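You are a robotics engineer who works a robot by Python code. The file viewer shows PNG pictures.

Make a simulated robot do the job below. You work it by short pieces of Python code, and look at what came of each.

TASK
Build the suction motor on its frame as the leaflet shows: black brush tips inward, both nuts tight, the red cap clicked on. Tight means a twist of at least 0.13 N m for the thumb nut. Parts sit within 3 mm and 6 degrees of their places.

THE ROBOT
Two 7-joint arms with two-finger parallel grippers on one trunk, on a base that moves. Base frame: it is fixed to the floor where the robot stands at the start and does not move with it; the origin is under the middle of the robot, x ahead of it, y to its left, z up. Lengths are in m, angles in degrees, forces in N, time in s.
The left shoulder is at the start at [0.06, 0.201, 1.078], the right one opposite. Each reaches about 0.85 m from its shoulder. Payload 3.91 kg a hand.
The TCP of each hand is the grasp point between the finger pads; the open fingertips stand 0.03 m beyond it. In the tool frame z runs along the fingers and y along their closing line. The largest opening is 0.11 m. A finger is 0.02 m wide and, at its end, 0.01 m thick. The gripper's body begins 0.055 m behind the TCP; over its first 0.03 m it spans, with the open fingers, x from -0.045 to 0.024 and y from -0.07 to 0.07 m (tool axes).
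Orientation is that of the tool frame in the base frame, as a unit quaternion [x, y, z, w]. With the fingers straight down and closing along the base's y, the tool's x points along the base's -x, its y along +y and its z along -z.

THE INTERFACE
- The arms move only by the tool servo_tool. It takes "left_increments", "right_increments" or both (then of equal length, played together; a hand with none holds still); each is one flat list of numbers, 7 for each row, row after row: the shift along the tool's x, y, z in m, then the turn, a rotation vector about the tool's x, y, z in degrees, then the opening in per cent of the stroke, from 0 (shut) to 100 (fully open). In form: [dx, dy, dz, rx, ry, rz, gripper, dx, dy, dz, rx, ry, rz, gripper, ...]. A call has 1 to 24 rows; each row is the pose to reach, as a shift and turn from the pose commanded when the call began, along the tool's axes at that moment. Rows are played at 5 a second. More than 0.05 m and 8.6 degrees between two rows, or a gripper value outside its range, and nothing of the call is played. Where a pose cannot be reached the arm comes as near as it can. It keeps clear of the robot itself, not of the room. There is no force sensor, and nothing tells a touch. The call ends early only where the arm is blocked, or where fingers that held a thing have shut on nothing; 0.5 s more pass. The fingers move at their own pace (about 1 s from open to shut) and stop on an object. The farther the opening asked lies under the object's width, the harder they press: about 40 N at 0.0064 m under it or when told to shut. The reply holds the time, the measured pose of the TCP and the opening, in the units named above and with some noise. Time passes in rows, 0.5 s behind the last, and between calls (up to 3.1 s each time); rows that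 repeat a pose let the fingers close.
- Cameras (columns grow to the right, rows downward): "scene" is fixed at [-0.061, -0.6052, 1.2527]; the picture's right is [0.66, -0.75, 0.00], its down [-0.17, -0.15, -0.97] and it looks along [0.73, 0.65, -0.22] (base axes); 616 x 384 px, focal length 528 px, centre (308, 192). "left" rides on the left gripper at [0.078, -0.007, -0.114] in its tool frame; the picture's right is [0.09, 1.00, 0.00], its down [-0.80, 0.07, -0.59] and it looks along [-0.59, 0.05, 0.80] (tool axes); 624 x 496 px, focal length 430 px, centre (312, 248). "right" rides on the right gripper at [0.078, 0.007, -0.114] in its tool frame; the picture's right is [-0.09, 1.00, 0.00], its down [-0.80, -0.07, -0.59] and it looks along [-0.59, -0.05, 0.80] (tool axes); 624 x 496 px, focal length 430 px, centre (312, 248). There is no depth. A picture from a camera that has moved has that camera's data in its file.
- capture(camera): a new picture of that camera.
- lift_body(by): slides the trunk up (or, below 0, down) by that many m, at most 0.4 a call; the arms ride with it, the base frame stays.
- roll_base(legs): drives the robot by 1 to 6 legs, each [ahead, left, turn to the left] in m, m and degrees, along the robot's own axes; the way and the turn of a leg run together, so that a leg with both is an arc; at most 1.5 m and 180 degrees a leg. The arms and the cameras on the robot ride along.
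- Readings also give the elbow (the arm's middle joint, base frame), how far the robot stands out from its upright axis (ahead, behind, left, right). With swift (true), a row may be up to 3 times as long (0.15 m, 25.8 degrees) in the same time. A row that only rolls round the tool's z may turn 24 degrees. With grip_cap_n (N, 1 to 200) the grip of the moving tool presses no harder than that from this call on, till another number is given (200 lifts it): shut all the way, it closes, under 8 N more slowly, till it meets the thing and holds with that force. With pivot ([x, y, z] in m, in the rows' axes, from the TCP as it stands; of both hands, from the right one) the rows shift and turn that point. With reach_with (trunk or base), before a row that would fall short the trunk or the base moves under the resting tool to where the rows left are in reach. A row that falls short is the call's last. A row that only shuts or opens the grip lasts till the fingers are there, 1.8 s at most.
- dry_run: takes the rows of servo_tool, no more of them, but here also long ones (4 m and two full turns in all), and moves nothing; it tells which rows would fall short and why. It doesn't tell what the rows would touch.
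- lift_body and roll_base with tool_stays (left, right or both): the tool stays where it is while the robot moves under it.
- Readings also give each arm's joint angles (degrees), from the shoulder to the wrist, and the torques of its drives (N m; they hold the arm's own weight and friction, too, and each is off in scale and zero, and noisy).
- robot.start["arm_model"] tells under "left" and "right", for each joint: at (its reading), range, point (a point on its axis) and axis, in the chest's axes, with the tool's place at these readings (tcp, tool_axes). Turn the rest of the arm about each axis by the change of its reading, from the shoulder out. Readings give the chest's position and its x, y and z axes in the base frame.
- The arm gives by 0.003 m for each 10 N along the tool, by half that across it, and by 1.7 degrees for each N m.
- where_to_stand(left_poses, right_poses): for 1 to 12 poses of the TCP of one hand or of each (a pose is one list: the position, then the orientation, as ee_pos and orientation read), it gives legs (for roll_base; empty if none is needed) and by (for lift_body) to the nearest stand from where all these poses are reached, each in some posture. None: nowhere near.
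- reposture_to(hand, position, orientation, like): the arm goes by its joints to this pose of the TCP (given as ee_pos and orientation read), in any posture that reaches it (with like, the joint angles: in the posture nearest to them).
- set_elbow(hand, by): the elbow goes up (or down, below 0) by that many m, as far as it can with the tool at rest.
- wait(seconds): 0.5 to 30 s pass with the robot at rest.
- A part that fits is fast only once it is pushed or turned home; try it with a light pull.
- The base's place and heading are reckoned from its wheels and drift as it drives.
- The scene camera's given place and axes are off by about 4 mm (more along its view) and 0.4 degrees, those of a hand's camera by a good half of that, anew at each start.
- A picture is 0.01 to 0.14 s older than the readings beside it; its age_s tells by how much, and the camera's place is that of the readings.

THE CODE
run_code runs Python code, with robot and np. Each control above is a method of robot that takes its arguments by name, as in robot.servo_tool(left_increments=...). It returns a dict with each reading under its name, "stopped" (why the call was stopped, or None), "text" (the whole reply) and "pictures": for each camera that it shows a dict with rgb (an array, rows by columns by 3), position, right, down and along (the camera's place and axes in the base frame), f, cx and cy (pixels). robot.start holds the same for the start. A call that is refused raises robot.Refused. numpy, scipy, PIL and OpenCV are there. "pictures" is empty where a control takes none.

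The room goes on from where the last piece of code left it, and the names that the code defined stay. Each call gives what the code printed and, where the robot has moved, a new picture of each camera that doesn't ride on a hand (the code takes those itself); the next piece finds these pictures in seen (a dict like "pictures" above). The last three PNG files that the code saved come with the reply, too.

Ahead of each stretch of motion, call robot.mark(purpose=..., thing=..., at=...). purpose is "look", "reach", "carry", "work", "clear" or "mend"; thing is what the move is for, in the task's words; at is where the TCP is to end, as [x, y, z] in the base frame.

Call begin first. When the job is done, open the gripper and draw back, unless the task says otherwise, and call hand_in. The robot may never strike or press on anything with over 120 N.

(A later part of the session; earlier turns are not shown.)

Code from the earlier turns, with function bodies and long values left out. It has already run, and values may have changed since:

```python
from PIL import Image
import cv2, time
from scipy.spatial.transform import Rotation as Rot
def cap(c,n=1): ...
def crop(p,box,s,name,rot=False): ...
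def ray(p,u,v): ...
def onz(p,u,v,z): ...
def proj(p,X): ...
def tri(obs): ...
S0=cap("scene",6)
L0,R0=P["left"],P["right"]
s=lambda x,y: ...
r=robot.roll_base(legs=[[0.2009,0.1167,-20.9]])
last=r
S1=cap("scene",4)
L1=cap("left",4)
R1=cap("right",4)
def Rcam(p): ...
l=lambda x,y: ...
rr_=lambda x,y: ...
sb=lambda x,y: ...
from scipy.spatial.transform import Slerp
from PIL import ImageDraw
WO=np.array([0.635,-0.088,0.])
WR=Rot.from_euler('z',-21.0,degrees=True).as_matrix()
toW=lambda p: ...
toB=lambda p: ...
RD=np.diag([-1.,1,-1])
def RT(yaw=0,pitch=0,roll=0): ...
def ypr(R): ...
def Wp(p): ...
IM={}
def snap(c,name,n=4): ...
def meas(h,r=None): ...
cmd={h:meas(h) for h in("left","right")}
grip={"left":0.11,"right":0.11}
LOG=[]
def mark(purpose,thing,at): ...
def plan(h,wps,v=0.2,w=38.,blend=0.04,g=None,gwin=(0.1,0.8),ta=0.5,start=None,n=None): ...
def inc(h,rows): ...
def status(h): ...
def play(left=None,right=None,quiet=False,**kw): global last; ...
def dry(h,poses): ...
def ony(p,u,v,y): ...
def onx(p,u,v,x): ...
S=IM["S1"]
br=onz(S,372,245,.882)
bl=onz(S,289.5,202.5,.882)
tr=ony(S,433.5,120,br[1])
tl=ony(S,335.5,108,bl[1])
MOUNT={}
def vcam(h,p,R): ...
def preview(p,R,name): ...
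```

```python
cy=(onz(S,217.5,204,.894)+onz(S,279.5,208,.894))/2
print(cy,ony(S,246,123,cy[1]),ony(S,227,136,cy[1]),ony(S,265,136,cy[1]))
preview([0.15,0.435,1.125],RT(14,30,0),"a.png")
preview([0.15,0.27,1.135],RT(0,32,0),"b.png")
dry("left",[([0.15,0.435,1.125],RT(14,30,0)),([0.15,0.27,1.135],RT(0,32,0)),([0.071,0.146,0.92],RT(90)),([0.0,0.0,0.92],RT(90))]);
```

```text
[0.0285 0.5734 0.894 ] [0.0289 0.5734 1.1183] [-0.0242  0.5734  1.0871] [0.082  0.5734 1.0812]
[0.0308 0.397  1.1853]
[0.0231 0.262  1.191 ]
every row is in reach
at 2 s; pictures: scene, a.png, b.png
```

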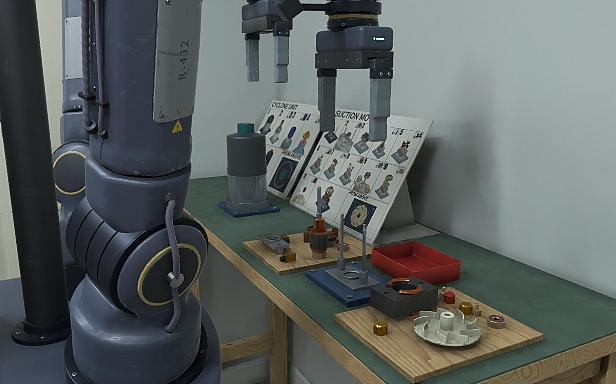

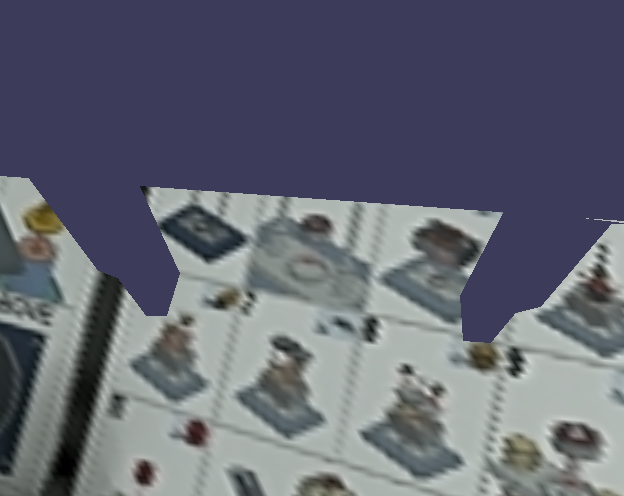

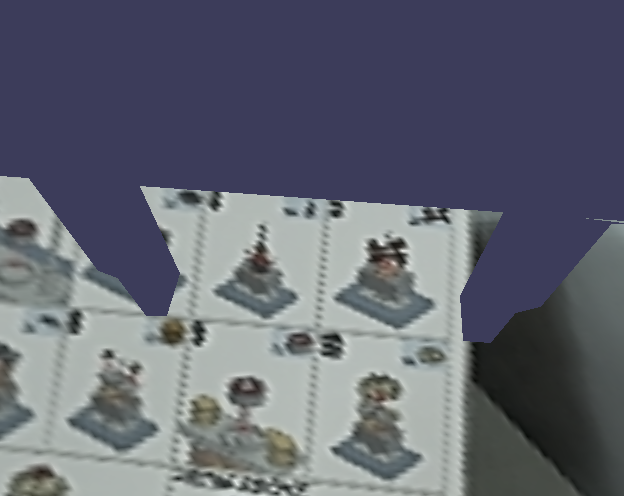

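```python
tg=[0.16,0.45,1.12]
mark("look","leaflet",tg)
play(left=plan("left",[([0.09,0.37,1.19],RT(9,20,0)),(tg,RT(12,27,0))],blend=0.06))
p=snap("left","Lf1",8)
crop(p,(0,0,624,320),2.5,"a.png",rot=True)
crop(p,(150,0,560,220),4,"b.png",rot=True)
```

```text
t=6.0 left meas [ 157.3345  451.2558 1122.1   ] ypr [11.94 26.91 -0.07] | err [-2.7  1.3  2.1] [-0.06 -0.09 -0.07] w=110.1
   q [6.9, 29.9, -16.2, 61.4, -6.3, 55.9, -9.8] tq [-4.33, -14.44, 1.11, -7.37, -0.01, -0.51, -0.04] stopped=None
at 6 s; pictures: scene, a.png, b.png
```

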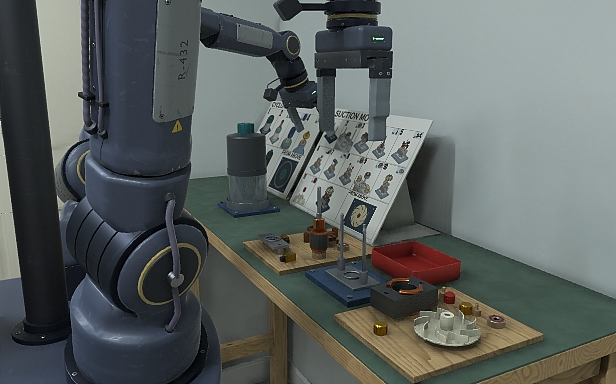

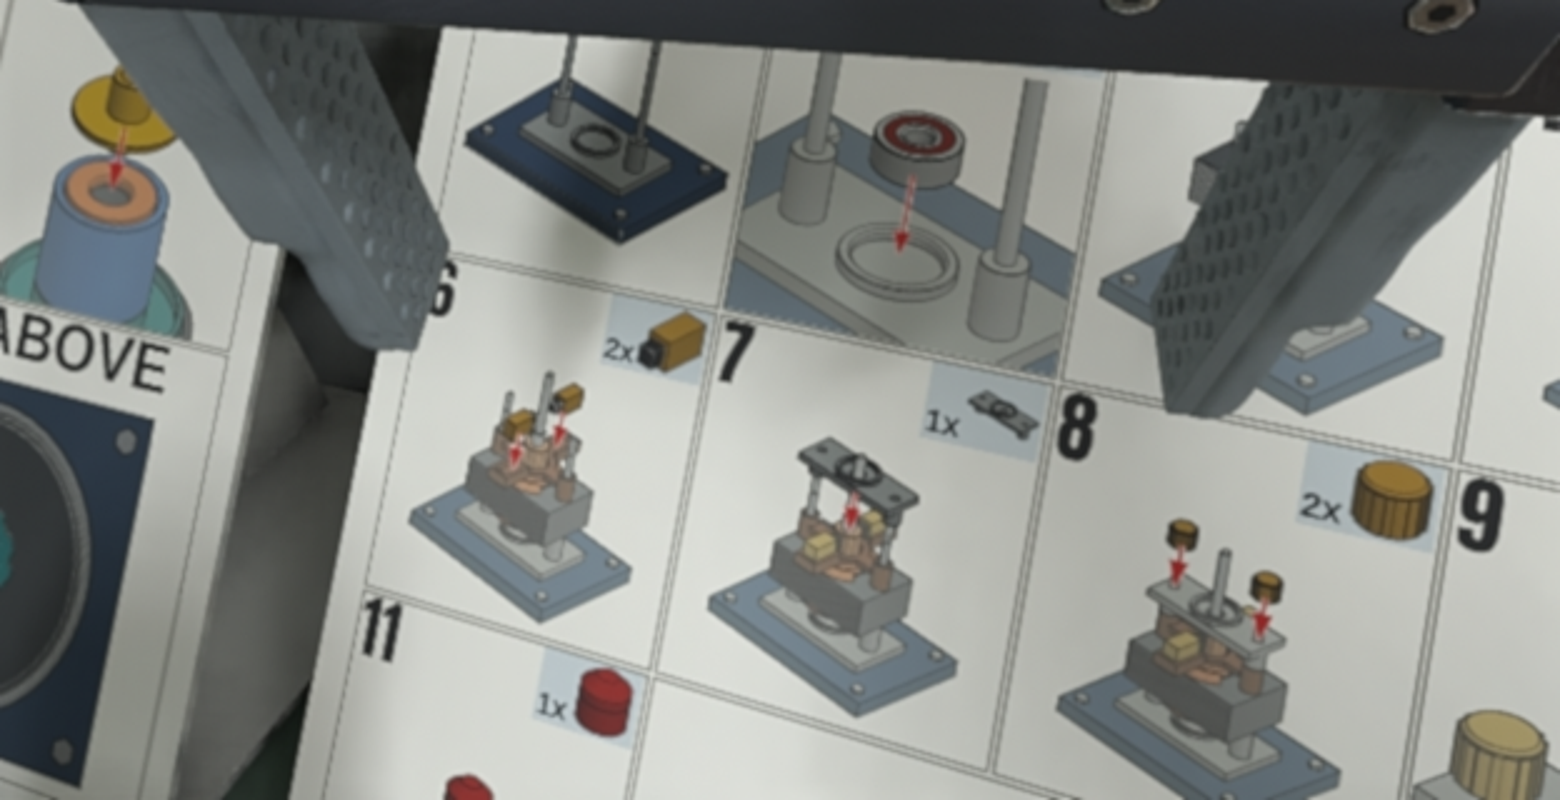

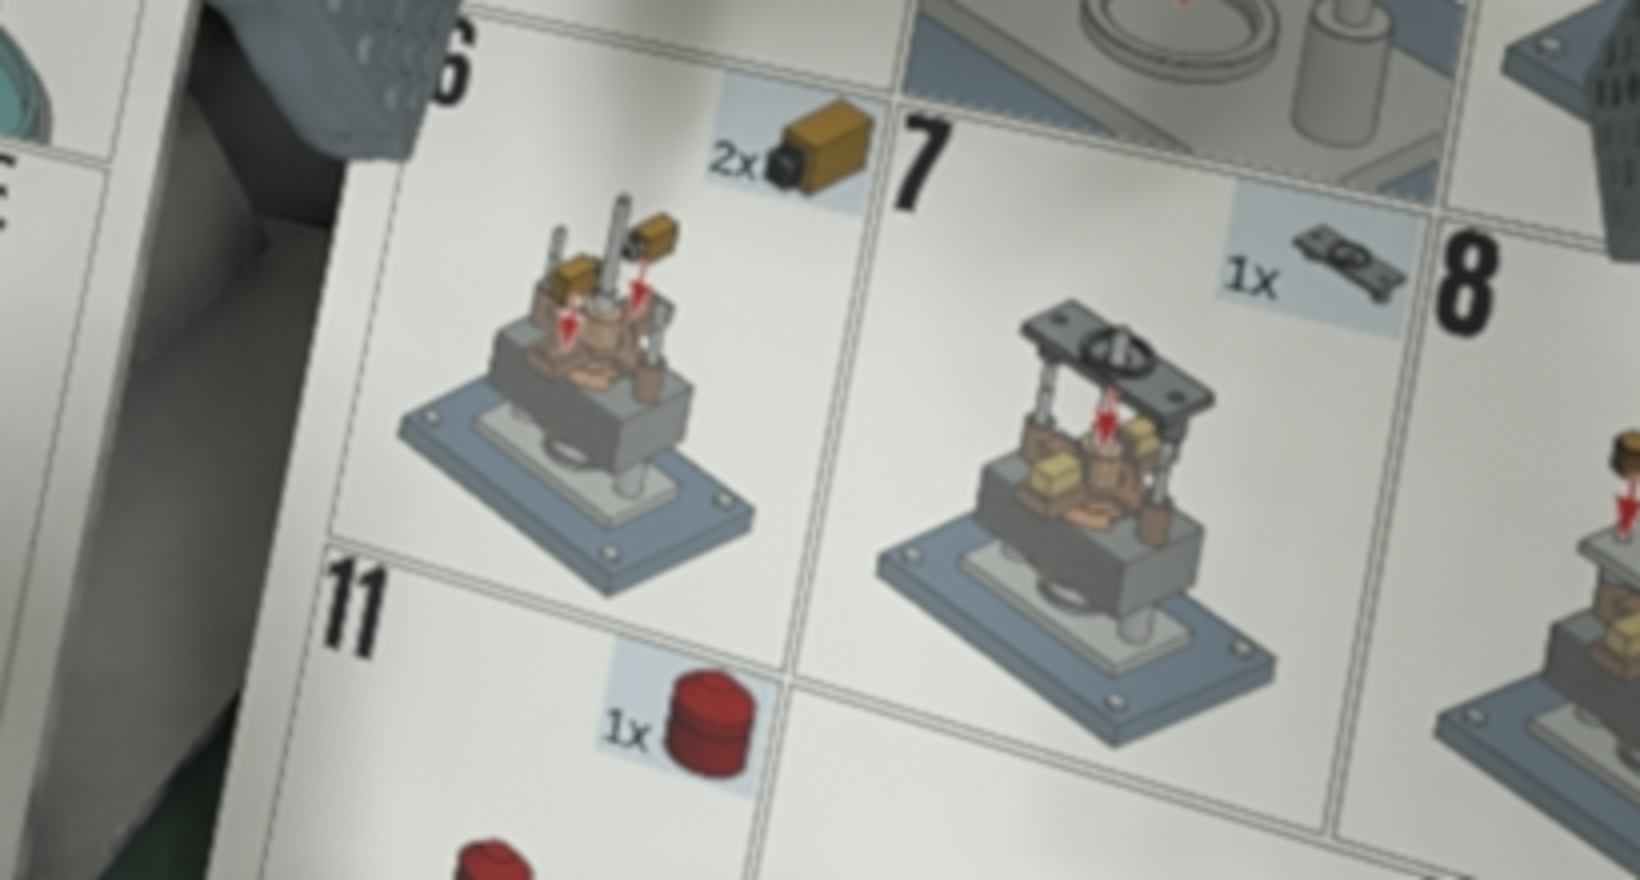

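```python
tg=[0.15,0.285,1.135]
mark("look","leaflet",tg)
play(left=plan("left",[(tg,RT(0,32,0))]))
p=snap("left","Lf2",8)
crop(p,(0,0,624,320),2.5,"a.png",rot=True)
crop(p,(150,150,420,300),6,"b.png",rot=True)
crop(p,(130,0,430,180),5,"c.png",rot=True)
print(last["text"])
```

```text
t=7.9 left meas [ 148.7256  285.887  1137.8   ] ypr [ 0.16 32.24 -0.09] | err [-1.3  0.9  2.8] [ 0.16  0.24 -0.09] w=110.1
   q [-11.3, 22.1, -14.6, 80.9, -15.5, 45.0, 1.0] tq [-3.14, -11.16, 1.95, -7.63, 0.02, -0.56, -0.11] stopped=None
time: 7.9
left_ee_pos: [0.8763, 0.1256, 1.1378]
left_orientation: [0.174, 0.945, -0.051, 0.273]
left_width: 0.1101
left_joint angles: [-11.3, 22.1, -14.6, 80.9, -15.5, 45.0, 1.0]
left_joint torques: [-3.14, -11.16, 1.95, -7.63, 0.02, -0.56, -0.11]
left_elbow: [0.492, 0.2784, 1.3791]
right_ee_pos: [0.4807, -0.1933, 1.1978]
right_orientation: [0.179, 0.984, 0.0, -0.001]
right_width: 0.1097
right_joint angles: [-19.1, 1.9, 9.7, 96.7, -17.8, 91.4, 29.9]
right_joint torques: [-2.22, -4.63, 2.02, -5.89, 0.06, 0.0, -0.08]
right_elbow: [0.1727, -0.2444, 1.3958]
left joints allow a turn about the tool's z of: [190.0, -220.0]
trunk travel left (down, up): [-0.522, 0.068]
robot x, y, heading: [0.2147, 0.0773, -20.7]
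stands out: [0.625, 0.287, 0.35, 0.388]
chest position: [0.2163, 0.0761, 1.0773]
chest axes: [[0.9357, -0.3529, -0.0016], [0.3529, 0.9357, -0.0002], [0.0015, -0.0004, 1.0]]
at 8 s; pictures: scene, a.png, b.png, c.png
```

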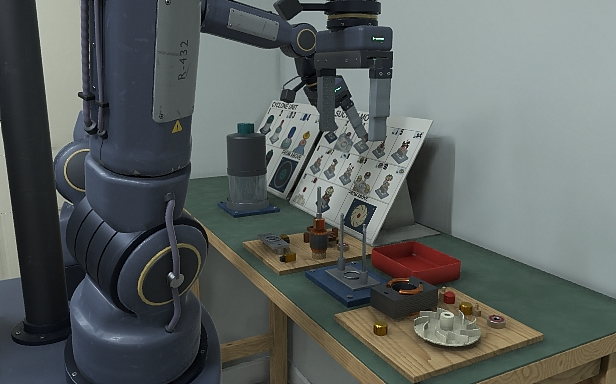

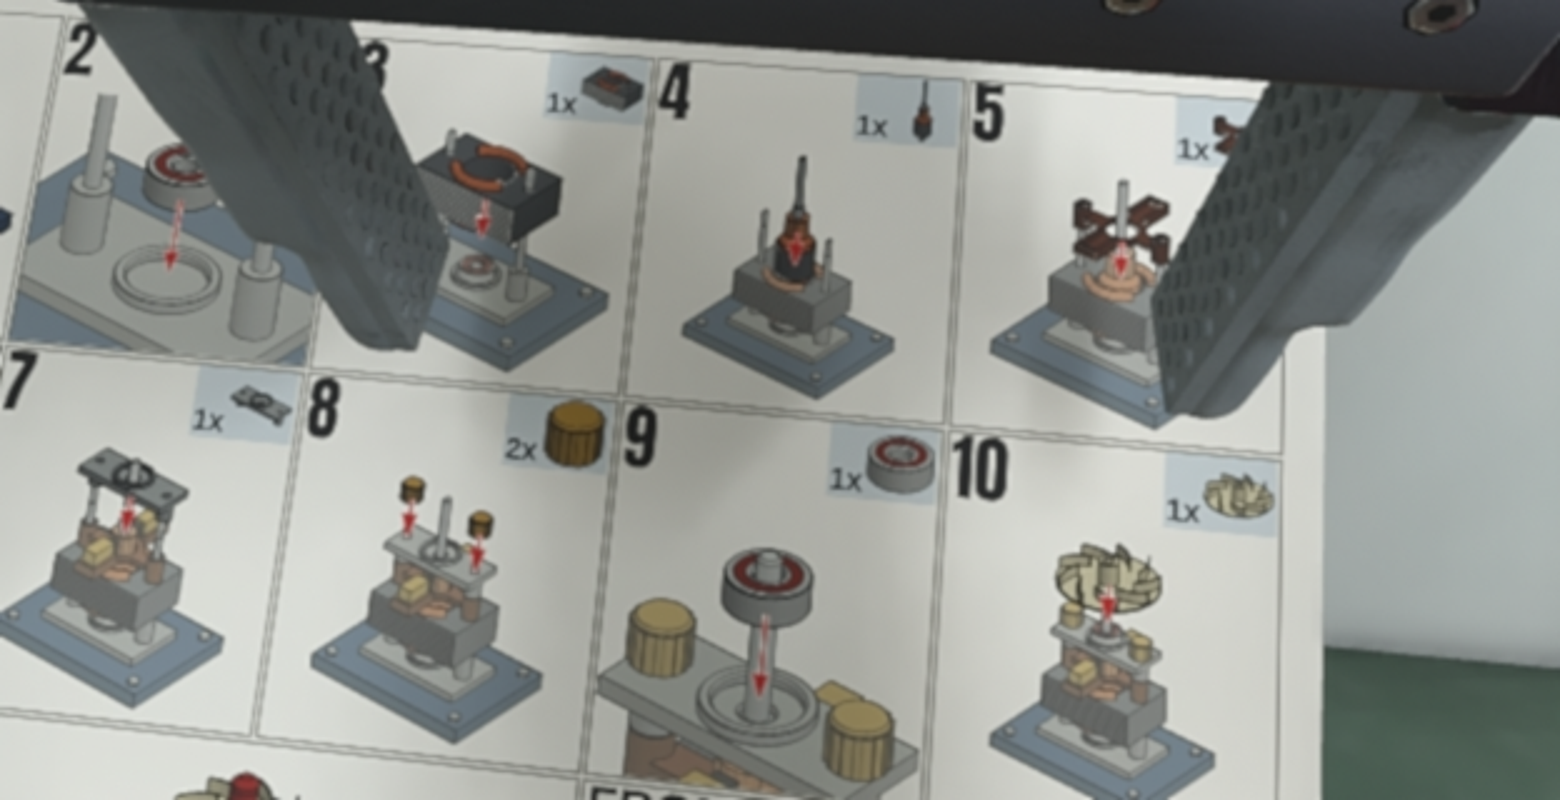

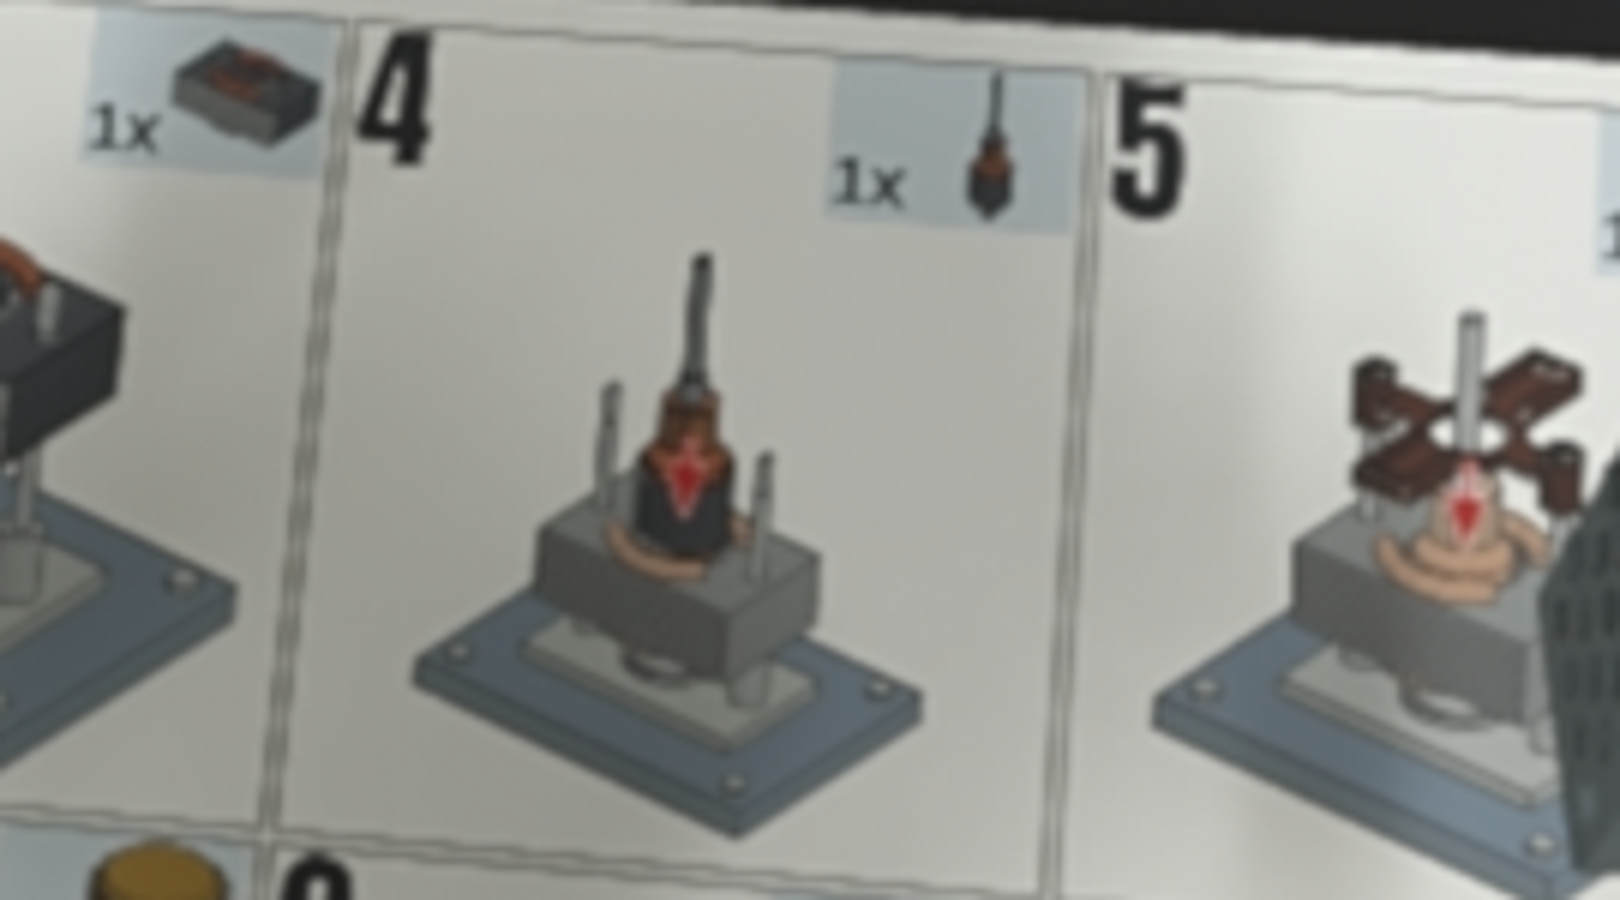

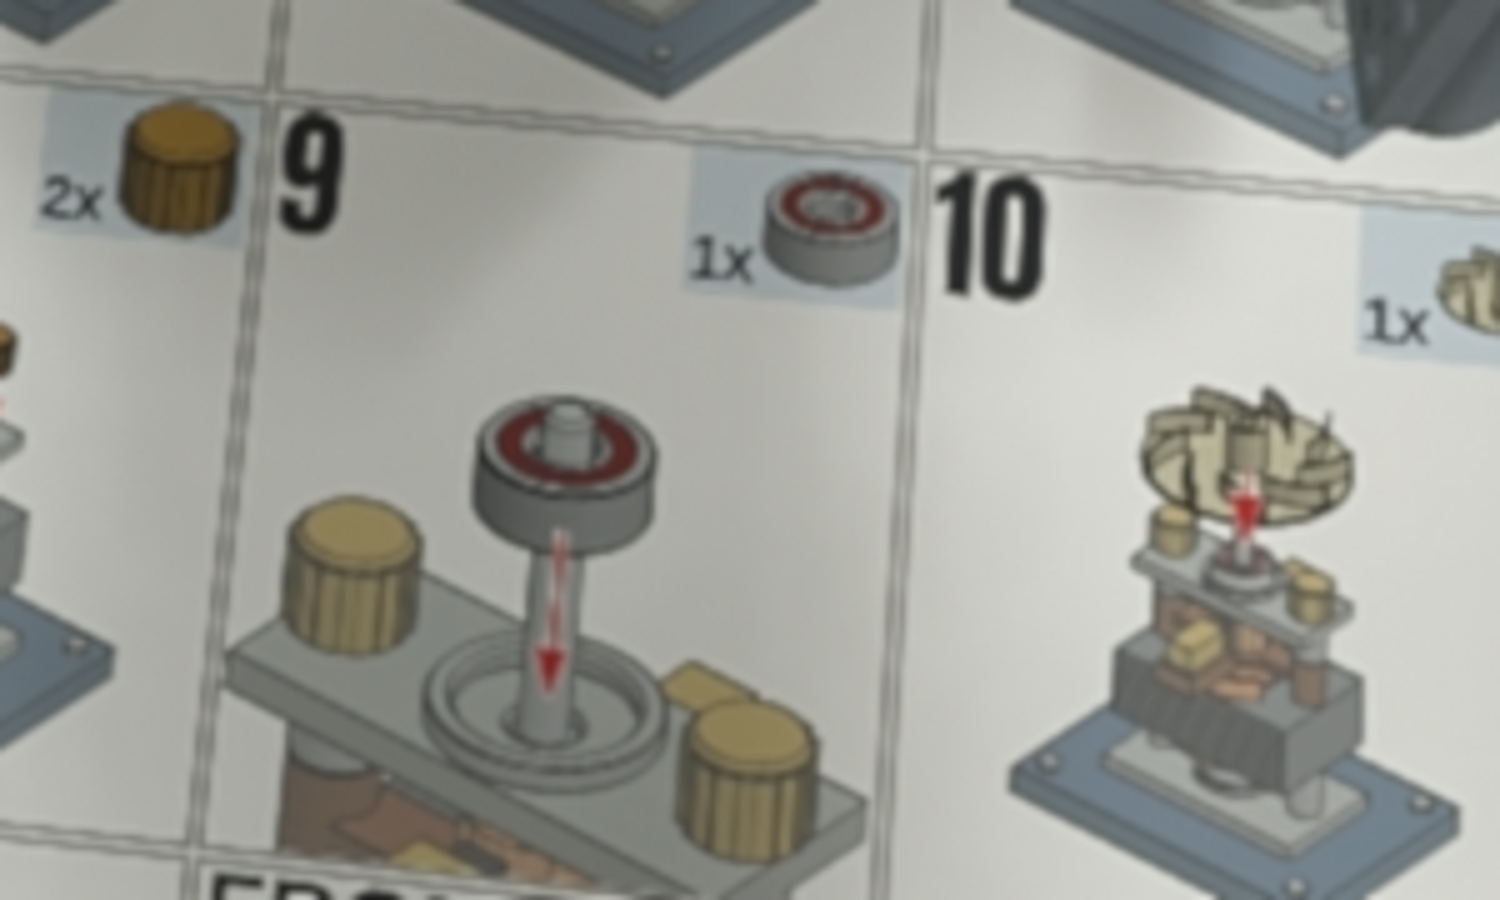

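```python
def view(p,box,s,name,pts=None,lines=None,grid=10,gain=1.0,gamma=1.0):
    x0,y0,x1,y1=box
    a=p["rgb"]
    if gain!=1 or gamma!=1: a=np.clip(255*gain*(a/255.)**gamma,0,255).astype(np.uint8)
    im=Image.fromarray(a).crop(box).resize((int((x1-x0)*s),int((y1-y0)*s)),Image.BICUBIC)
    d=ImageDraw.Draw(im)
    f=lambda uv:((uv[0]-x0)*s,(uv[1]-y0)*s)
    if grid:
        for x in range(-(-x0//grid)*grid,x1,grid):
            d.line([((x-x0)*s,0),((x-x0)*s,8)],fill=(255,255,0));d.text(((x-x0)*s+2,8),str(x),fill=(255,255,0))
        for y in range(-(-y0//grid)*grid,y1,grid):
            d.line([(0,(y-y0)*s),(8,(y-y0)*s)],fill=(255,255,0));d.text((10,(y-y0)*s-5),str(y),fill=(255,255,0))
    for X in (pts if pts is not None else []):
        u,v=f(proj(p,X));d.line([(u-5,v),(u+5,v)],fill=(0,255,0));d.line([(u,v-5),(u,v+5)],fill=(0,255,0))
    for L in (lines or []):
        d.line([f(q) for q in proj(p,np.array(L))],fill=(0,255,255),width=1)
    if name: im.save(name)
    return im
def boxl(lo,hi,p=np.zeros(3),R=np.eye(3)):
    import itertools
    c=list(itertools.product(*zip(lo,hi)));o=[]
    for i in range(8):
        for k in(1,2,4):
            if not i&k:o.append([p+R@np.array(c[i]),p+R@np.array(c[i|k])])
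    return o
def handl(p,R,w):
    return boxl([-.01,w/2,-.055],[.01,w/2+.01,.03],p,R)+boxl([-.01,-w/2-.01,-.055],[.01,-w/2,.03],p,R)
def circ(c,r,R=np.eye(3)):
    t=np.linspace(0,2*np.pi,61);return np.array(c)+np.stack([r*np.cos(t),r*np.sin(t),0*t],1)@R.T
p,R=meas("right",IM["R1"]["r"])
view(IM["S1"],(260,0,420,150),8,"a.png",lines=handl(p,R,.11)+boxl([-.045,-.07,-.085],[.024,.07,-.055],p,R))
view(IM["R1"],(0,120,624,330),2.5,"b.png",lines=handl(p,R,.11),grid=20)
p,R=meas("left")
view(IM["Lf2"],(0,120,624,330),2.5,"c.png",lines=handl(p,R,.11),grid=20)
for n in["Lf1","Lf2"]:
    p,R=meas("left",IM[n]["r"]);print(R.T@(IM[n]["position"]-p),(R.T@Rcam(IM[n])).T.ravel())
```

```text
[ 0.0762 -0.0086 -0.1133] [ 0.0895  0.996  -0.0006 -0.7999  0.0715 -0.5959 -0.5934  0.0538  0.8031]
[ 0.0787 -0.009  -0.1137] [ 0.087   0.9962 -0.0006 -0.8015  0.0697 -0.594  -0.5918  0.0522  0.8045]
at 8 s; pictures: a.png, b.png, c.png
```

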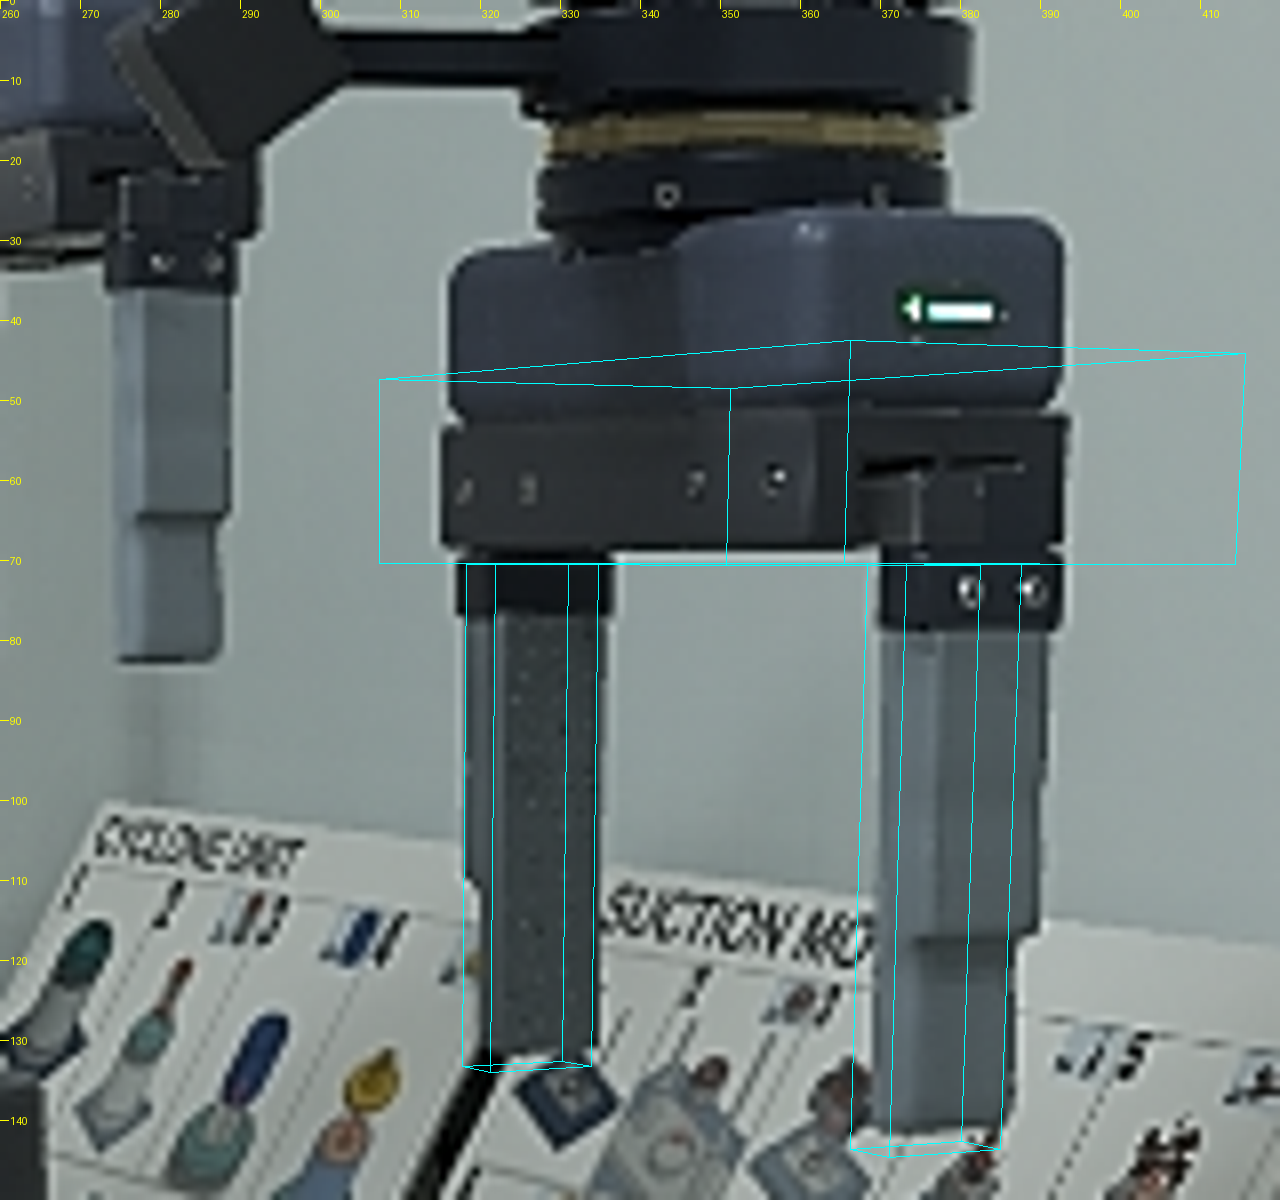

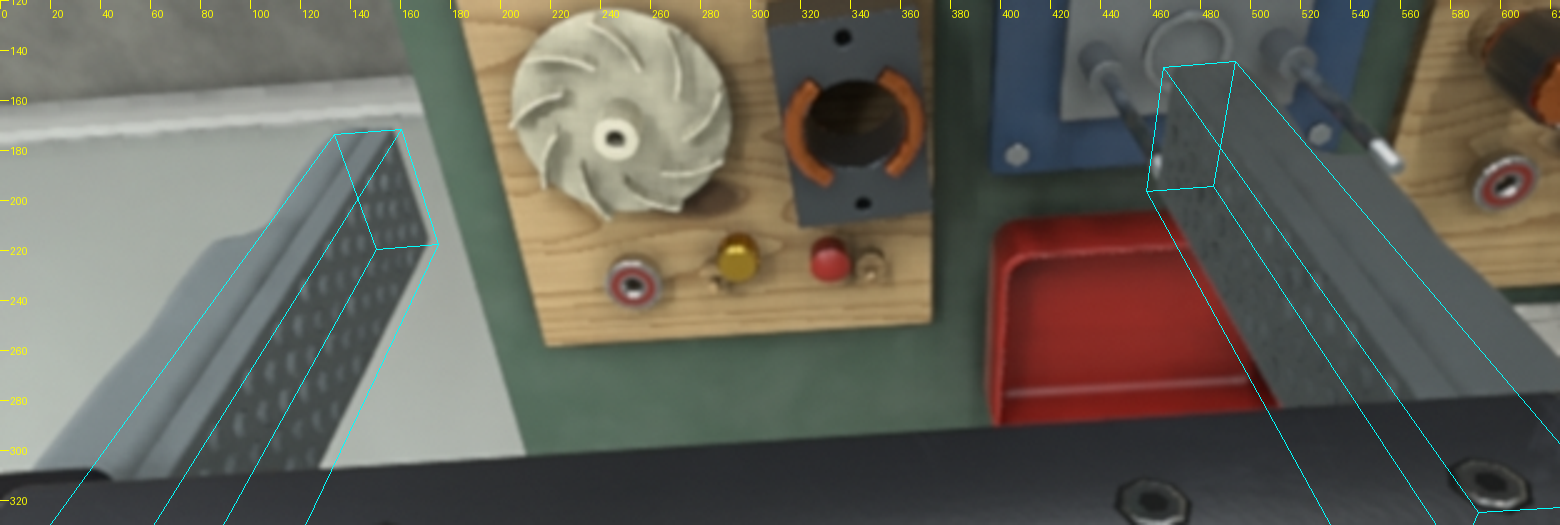

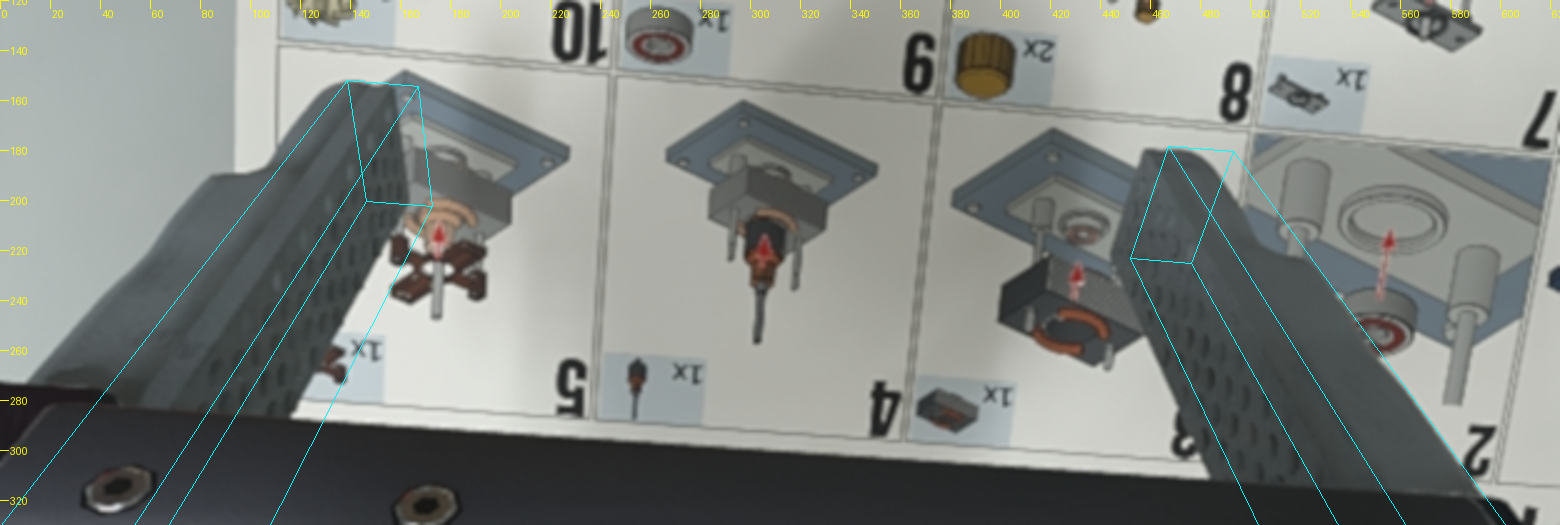

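```python
p=snap("right","R2",8)
for n in["R1","R2"]: print(IM[n]["position"],IM[n]["right"],IM[n]["along"])
a=IM["R1"]["rgb"][20:200,200:440].mean(2).astype(np.float32);b=IM["R2"]["rgb"][20:200,200:440].mean(2).astype(np.float32)
print(cv2.phaseCorrelate(a,b))
def side(ims,name):
    W=sum(i.width for i in ims);H=max(i.height for i in ims);o=Image.new("RGB",(W,H));x=0
    for i in ims:o.paste(i,(x,0));x+=i.width
    o.save(name)
side([view(IM["Lf1"],(110,140,190,230),9,None),view(IM["Lf1"],(430,160,510,250),9,None)],"a.png")
side([view(IM["R2"],(110,150,190,240),9,None),view(Wp(R0),(440,130,520,220),9,None)],"b.png")
snap("scene","S2",6)
view(IM["S2"],(270,30,390,160),8,"c.png")
```

```text
[-0.181  -0.1479  1.3108] [ 0.0805  0.9968 -0.0005] [ 0.5901 -0.0481 -0.8059]
[-0.1816 -0.1477  1.311 ] [ 0.0804  0.9967 -0.0004] [ 0.5906 -0.048  -0.8055]
((-0.17517646784568797, 0.3733001091009669), 1.0160090126814665)
at 8 s; pictures: a.png, b.png, c.png
```

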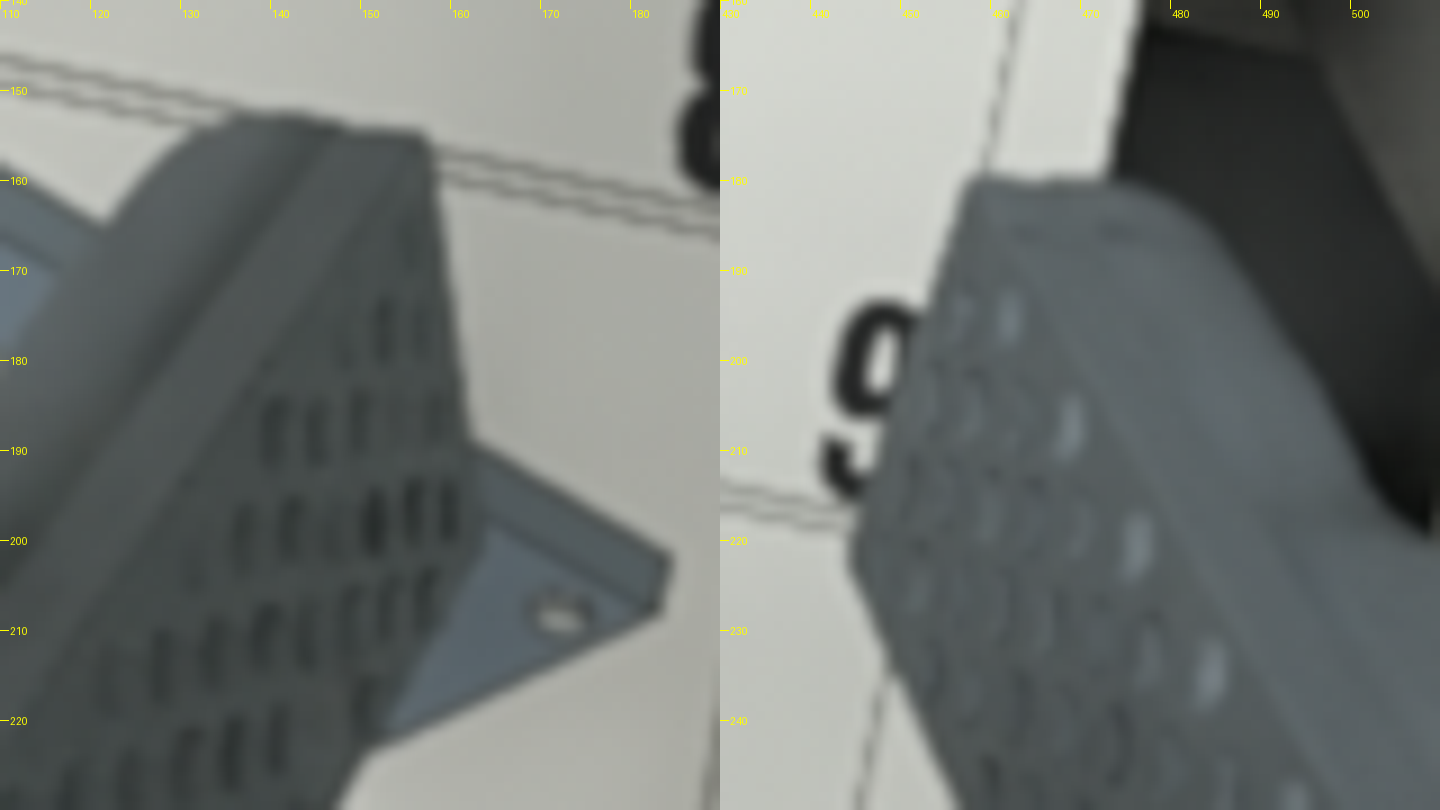

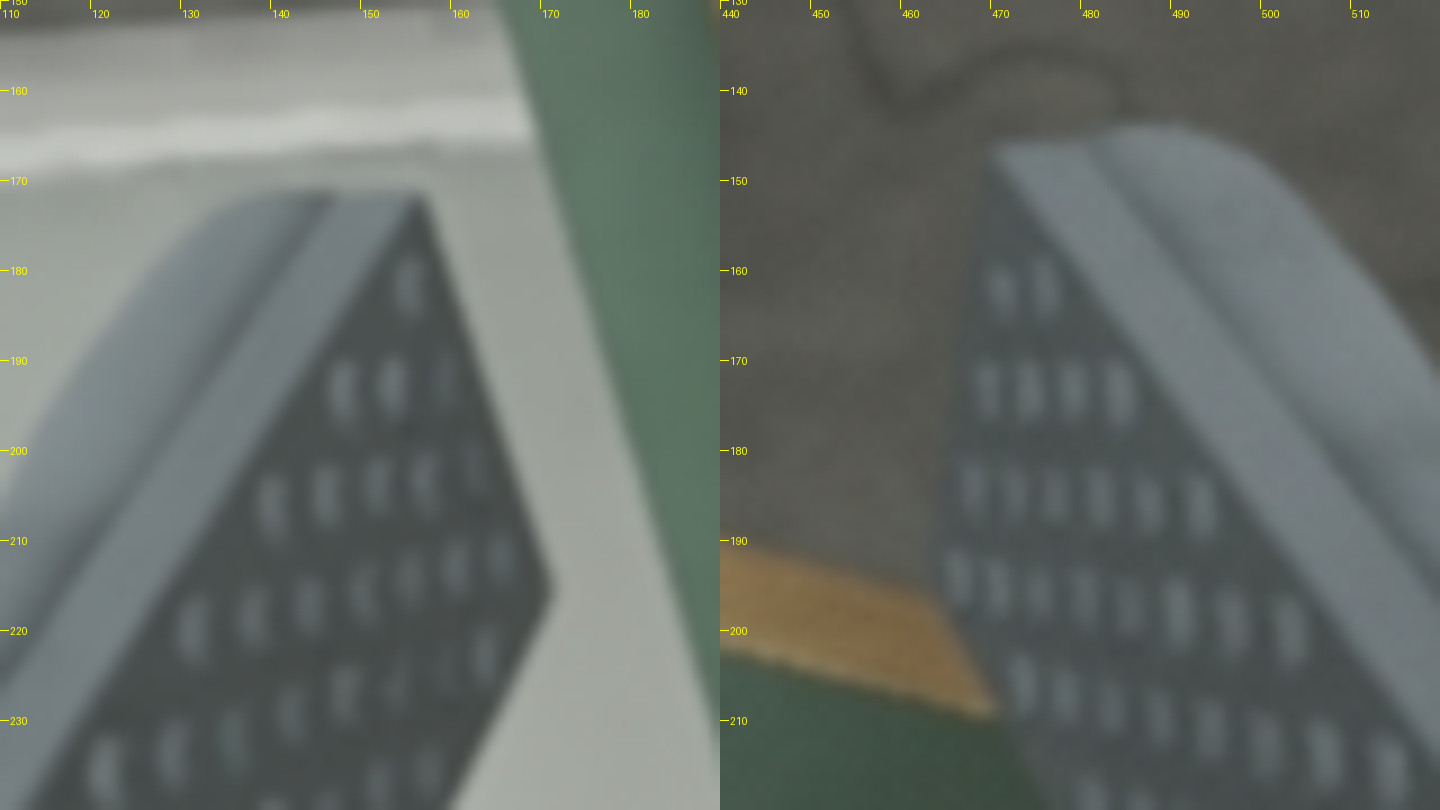

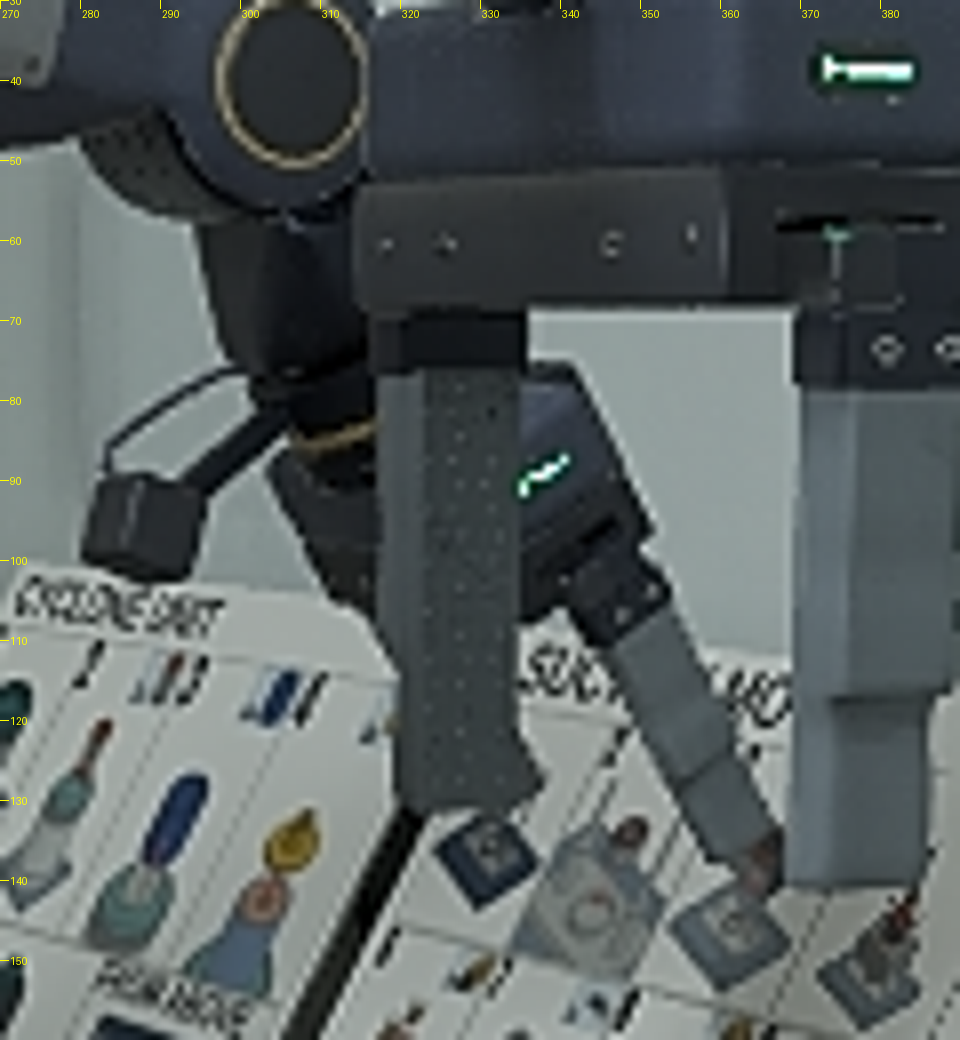

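```python
from scipy.optimize import least_squares
from scipy import ndimage as ndi
for n,p,c in [("L0",L0,"left"),("R0",R0,"right")]:
    IM[n]=Wp(p);IM[n]["cam"]=c;IM[n]["r"]={k:v for k,v in robot.start.items() if k!="pictures"};IM[n]["pre"]=True
def orth(M):
    U,_,V=np.linalg.svd(M);return U@V
GS={"left":[],"right":[]}
def addGS(q):
    h=q["cam"]
    if any(t==q["r"]["time"] for t,_,_ in GS[h]): return
    p,R=meas(h,q["r"]);GS[h].append((q["r"]["time"],R.T@(q["position"]-p),R.T@orth(Rcam(q))))
for n,q in IM.items():
    if q["cam"]!="scene": addGS(q)
GM={}
def updGM():
    for h in GS: GM[h]=(np.mean([g[1] for g in GS[h]],0),orth(np.mean([g[2] for g in GS[h]],0)))
updGM();print(GM)
def tcp_of(q):
    t,Rm=GM[q["cam"]];R=orth(Rcam(q))@Rm.T;return q["position"]-R@t,R
CAL={"left":np.zeros(6),"right":np.zeros(6),"scene":np.zeros(6),"pre":np.zeros(3)}
def corr(q,cal=None):
    cal=cal or CAL
    if isinstance(q,str): q=IM[q]
    if "Rc" not in q: q["Rc"]=orth(Rcam(q))
    c=cal[q["cam"]];Rc=q["Rc"];pos=q["position"]+Rc@c[:3];Rc=Rc@cv2.Rodrigues(c[3:6])[0]
    if q.get("pre"):
        Z=cv2.Rodrigues(np.array([0,0,cal["pre"][2]]))[0];pos=Z@pos+[cal["pre"][0],cal["pre"][1],0];Rc=Z@Rc
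    o=dict(q);o.update(position=pos,right=Rc[:,0],down=Rc[:,1],along=Rc[:,2]);return o
def toolcam(h,cal=None,rgb=None):
    t,Rm=GM[h];return corr(dict(cam=h,position=t,right=Rm[:,0],down=Rm[:,1],along=Rm[:,2],f=429.6,cx=312.,cy=248.,rgb=rgb),cal)
def rect(p,c,half,res,Rp=np.eye(3),interp=cv2.INTER_CUBIC):
    """rows: +x of plane, cols: +y of plane"""
    hx,hy=(half,half) if np.isscalar(half) else half
    a=np.arange(-round(hx/res),round(hx/res)+1)*res;b=np.arange(-round(hy/res),round(hy/res)+1)*res
    A,B=np.meshgrid(a,b,indexing='ij');X=np.array(c)+np.stack([A,B,0*A],-1)@Rp.T
    uv=(proj(p,X)-0.5).astype(np.float32)
    return cv2.remap(p["rgb"],uv[...,0],uv[...,1],interp)
def ortho(p,c,half,px=500,step=5,circles=(),gamma=1.,label="",Rp=np.eye(3)):
    hx,hy=(half,half) if np.isscalar(half) else half
    res=2*hy/px;a=rect(p,c,half,res,Rp)
    if gamma!=1:a=(255*(a/255.)**gamma).astype(np.uint8)
    im=Image.fromarray(a);d=ImageDraw.Draw(im);H,W=a.shape[:2]
    f=lambda x,y:((y-c[1])/res+(W-1)/2,(x-c[0])/res+(H-1)/2)
    xs=np.arange(np.ceil((c[0]-hx)*1000/step)*step,(c[0]+hx)*1000,step);ys=np.arange(np.ceil((c[1]-hy)*1000/step)*step,(c[1]+hy)*1000,step)
    for x in xs:
        d.text((2,f(x/1000,0)[1]-5),f"{x:.0f}",fill=(255,255,0))
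        for y in ys:
            u,v=f(x/1000,y/1000);d.rectangle([u-.5,v-.5,u+.5,v+.5],fill=(0,255,0))
    for y in ys:d.text((f(0,y/1000)[0]-8,2),f"{y:.0f}",fill=(255,255,0))
    for (x,y,r) in circles:
        u,v=f(x,y);d.ellipse([u-r/res,v-r/res,u+r/res,v+r/res],outline=(0,255,255));d.line([u-4,v,u+4,v],fill=(0,255,255));d.line([u,v-4,u,v+4],fill=(0,255,255))
    d.text((30,H-14),label+f" z={c[2]*1000:.1f}",fill=(255,255,255))
    return im
def tile(ims,name,nc=3):
    w=max(i.width for i in ims);h=max(i.height for i in ims);nr=-(-len(ims)//nc)
    o=Image.new("RGB",(w*min(nc,len(ims)),h*nr))
    for k,i in enumerate(ims):o.paste(i,((k%nc)*w,(k//nc)*h))
    o.save(name)
def fitc(p,c,r,search=0.0015,sign=0,arc=None,Rp=np.eye(3),fixr=False,ch=None,it=3):
    """fit a circle lying in a plane through c; sign=+1: brighter outside"""
    c=np.array(c,float);img=p["rgb"].astype(np.float32)
    th=np.radians(np.arange(0,360,4.) if arc is None else np.concatenate([np.arange(a,b,3.) for a,b in arc]))
    D2=np.stack([np.cos(th),np.sin(th)],1);D=np.c_[D2,0*th]@Rp.T
    for k in range(it):
        s=search if k<it-1 else search*.6
        rs=np.linspace(max(r-s,1e-4),r+s,61)
        uv=(proj(p,c+D[:,None,:]*rs[None,:,None])-.5)
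        v=np.stack([ndi.map_coordinates(img[...,j],[uv[...,1],uv[...,0]],order=3,prefilter=False,mode='nearest') for j in range(3)],-1)
        g=np.gradient(v,axis=1)
        gg=np.linalg.norm(g,axis=2) if sign==0 else sign*(g@np.array(ch if ch is not None else [1/3]*3))
        j=gg.argmax(1);ok=(j>0)&(j<60);pts=(D2*rs[j][:,None])[ok]
        fun=lambda x:(np.linalg.norm(pts-x[:2],axis=1)-(r if fixr else x[2]))*1000
        so=least_squares(fun,[0,0,r],loss='cauchy',f_scale=.15,x_scale=1e-3)
        c=c+Rp@np.r_[so.x[:2],0];r=r if fixr else so.x[2]
    return c,r,np.median(abs(so.fun)),ok.mean()
tile([ortho(corr("L1"),[0.01,0.11,0.895],(0.125,0.19),1500,10)],"a.png")
tile([ortho(corr("R2"),[0.01,-0.115,0.895],(0.125,0.19),1500,10)],"b.png")
```

```text
{'left': (array([ 0.0776, -0.0085, -0.1139]), array([[ 0.0884, -0.8005, -0.5928],
       [ 0.9961,  0.0706,  0.0532],
       [-0.0007, -0.5952,  0.8036]])), 'right': (array([ 0.0759,  0.0062, -0.1127]), array([[-0.0876, -0.8007, -0.5926],
       [ 0.9962, -0.0704, -0.0522],
       [ 0.0001, -0.5949,  0.8038]]))}
at 8 s; pictures: a.png, b.png
```

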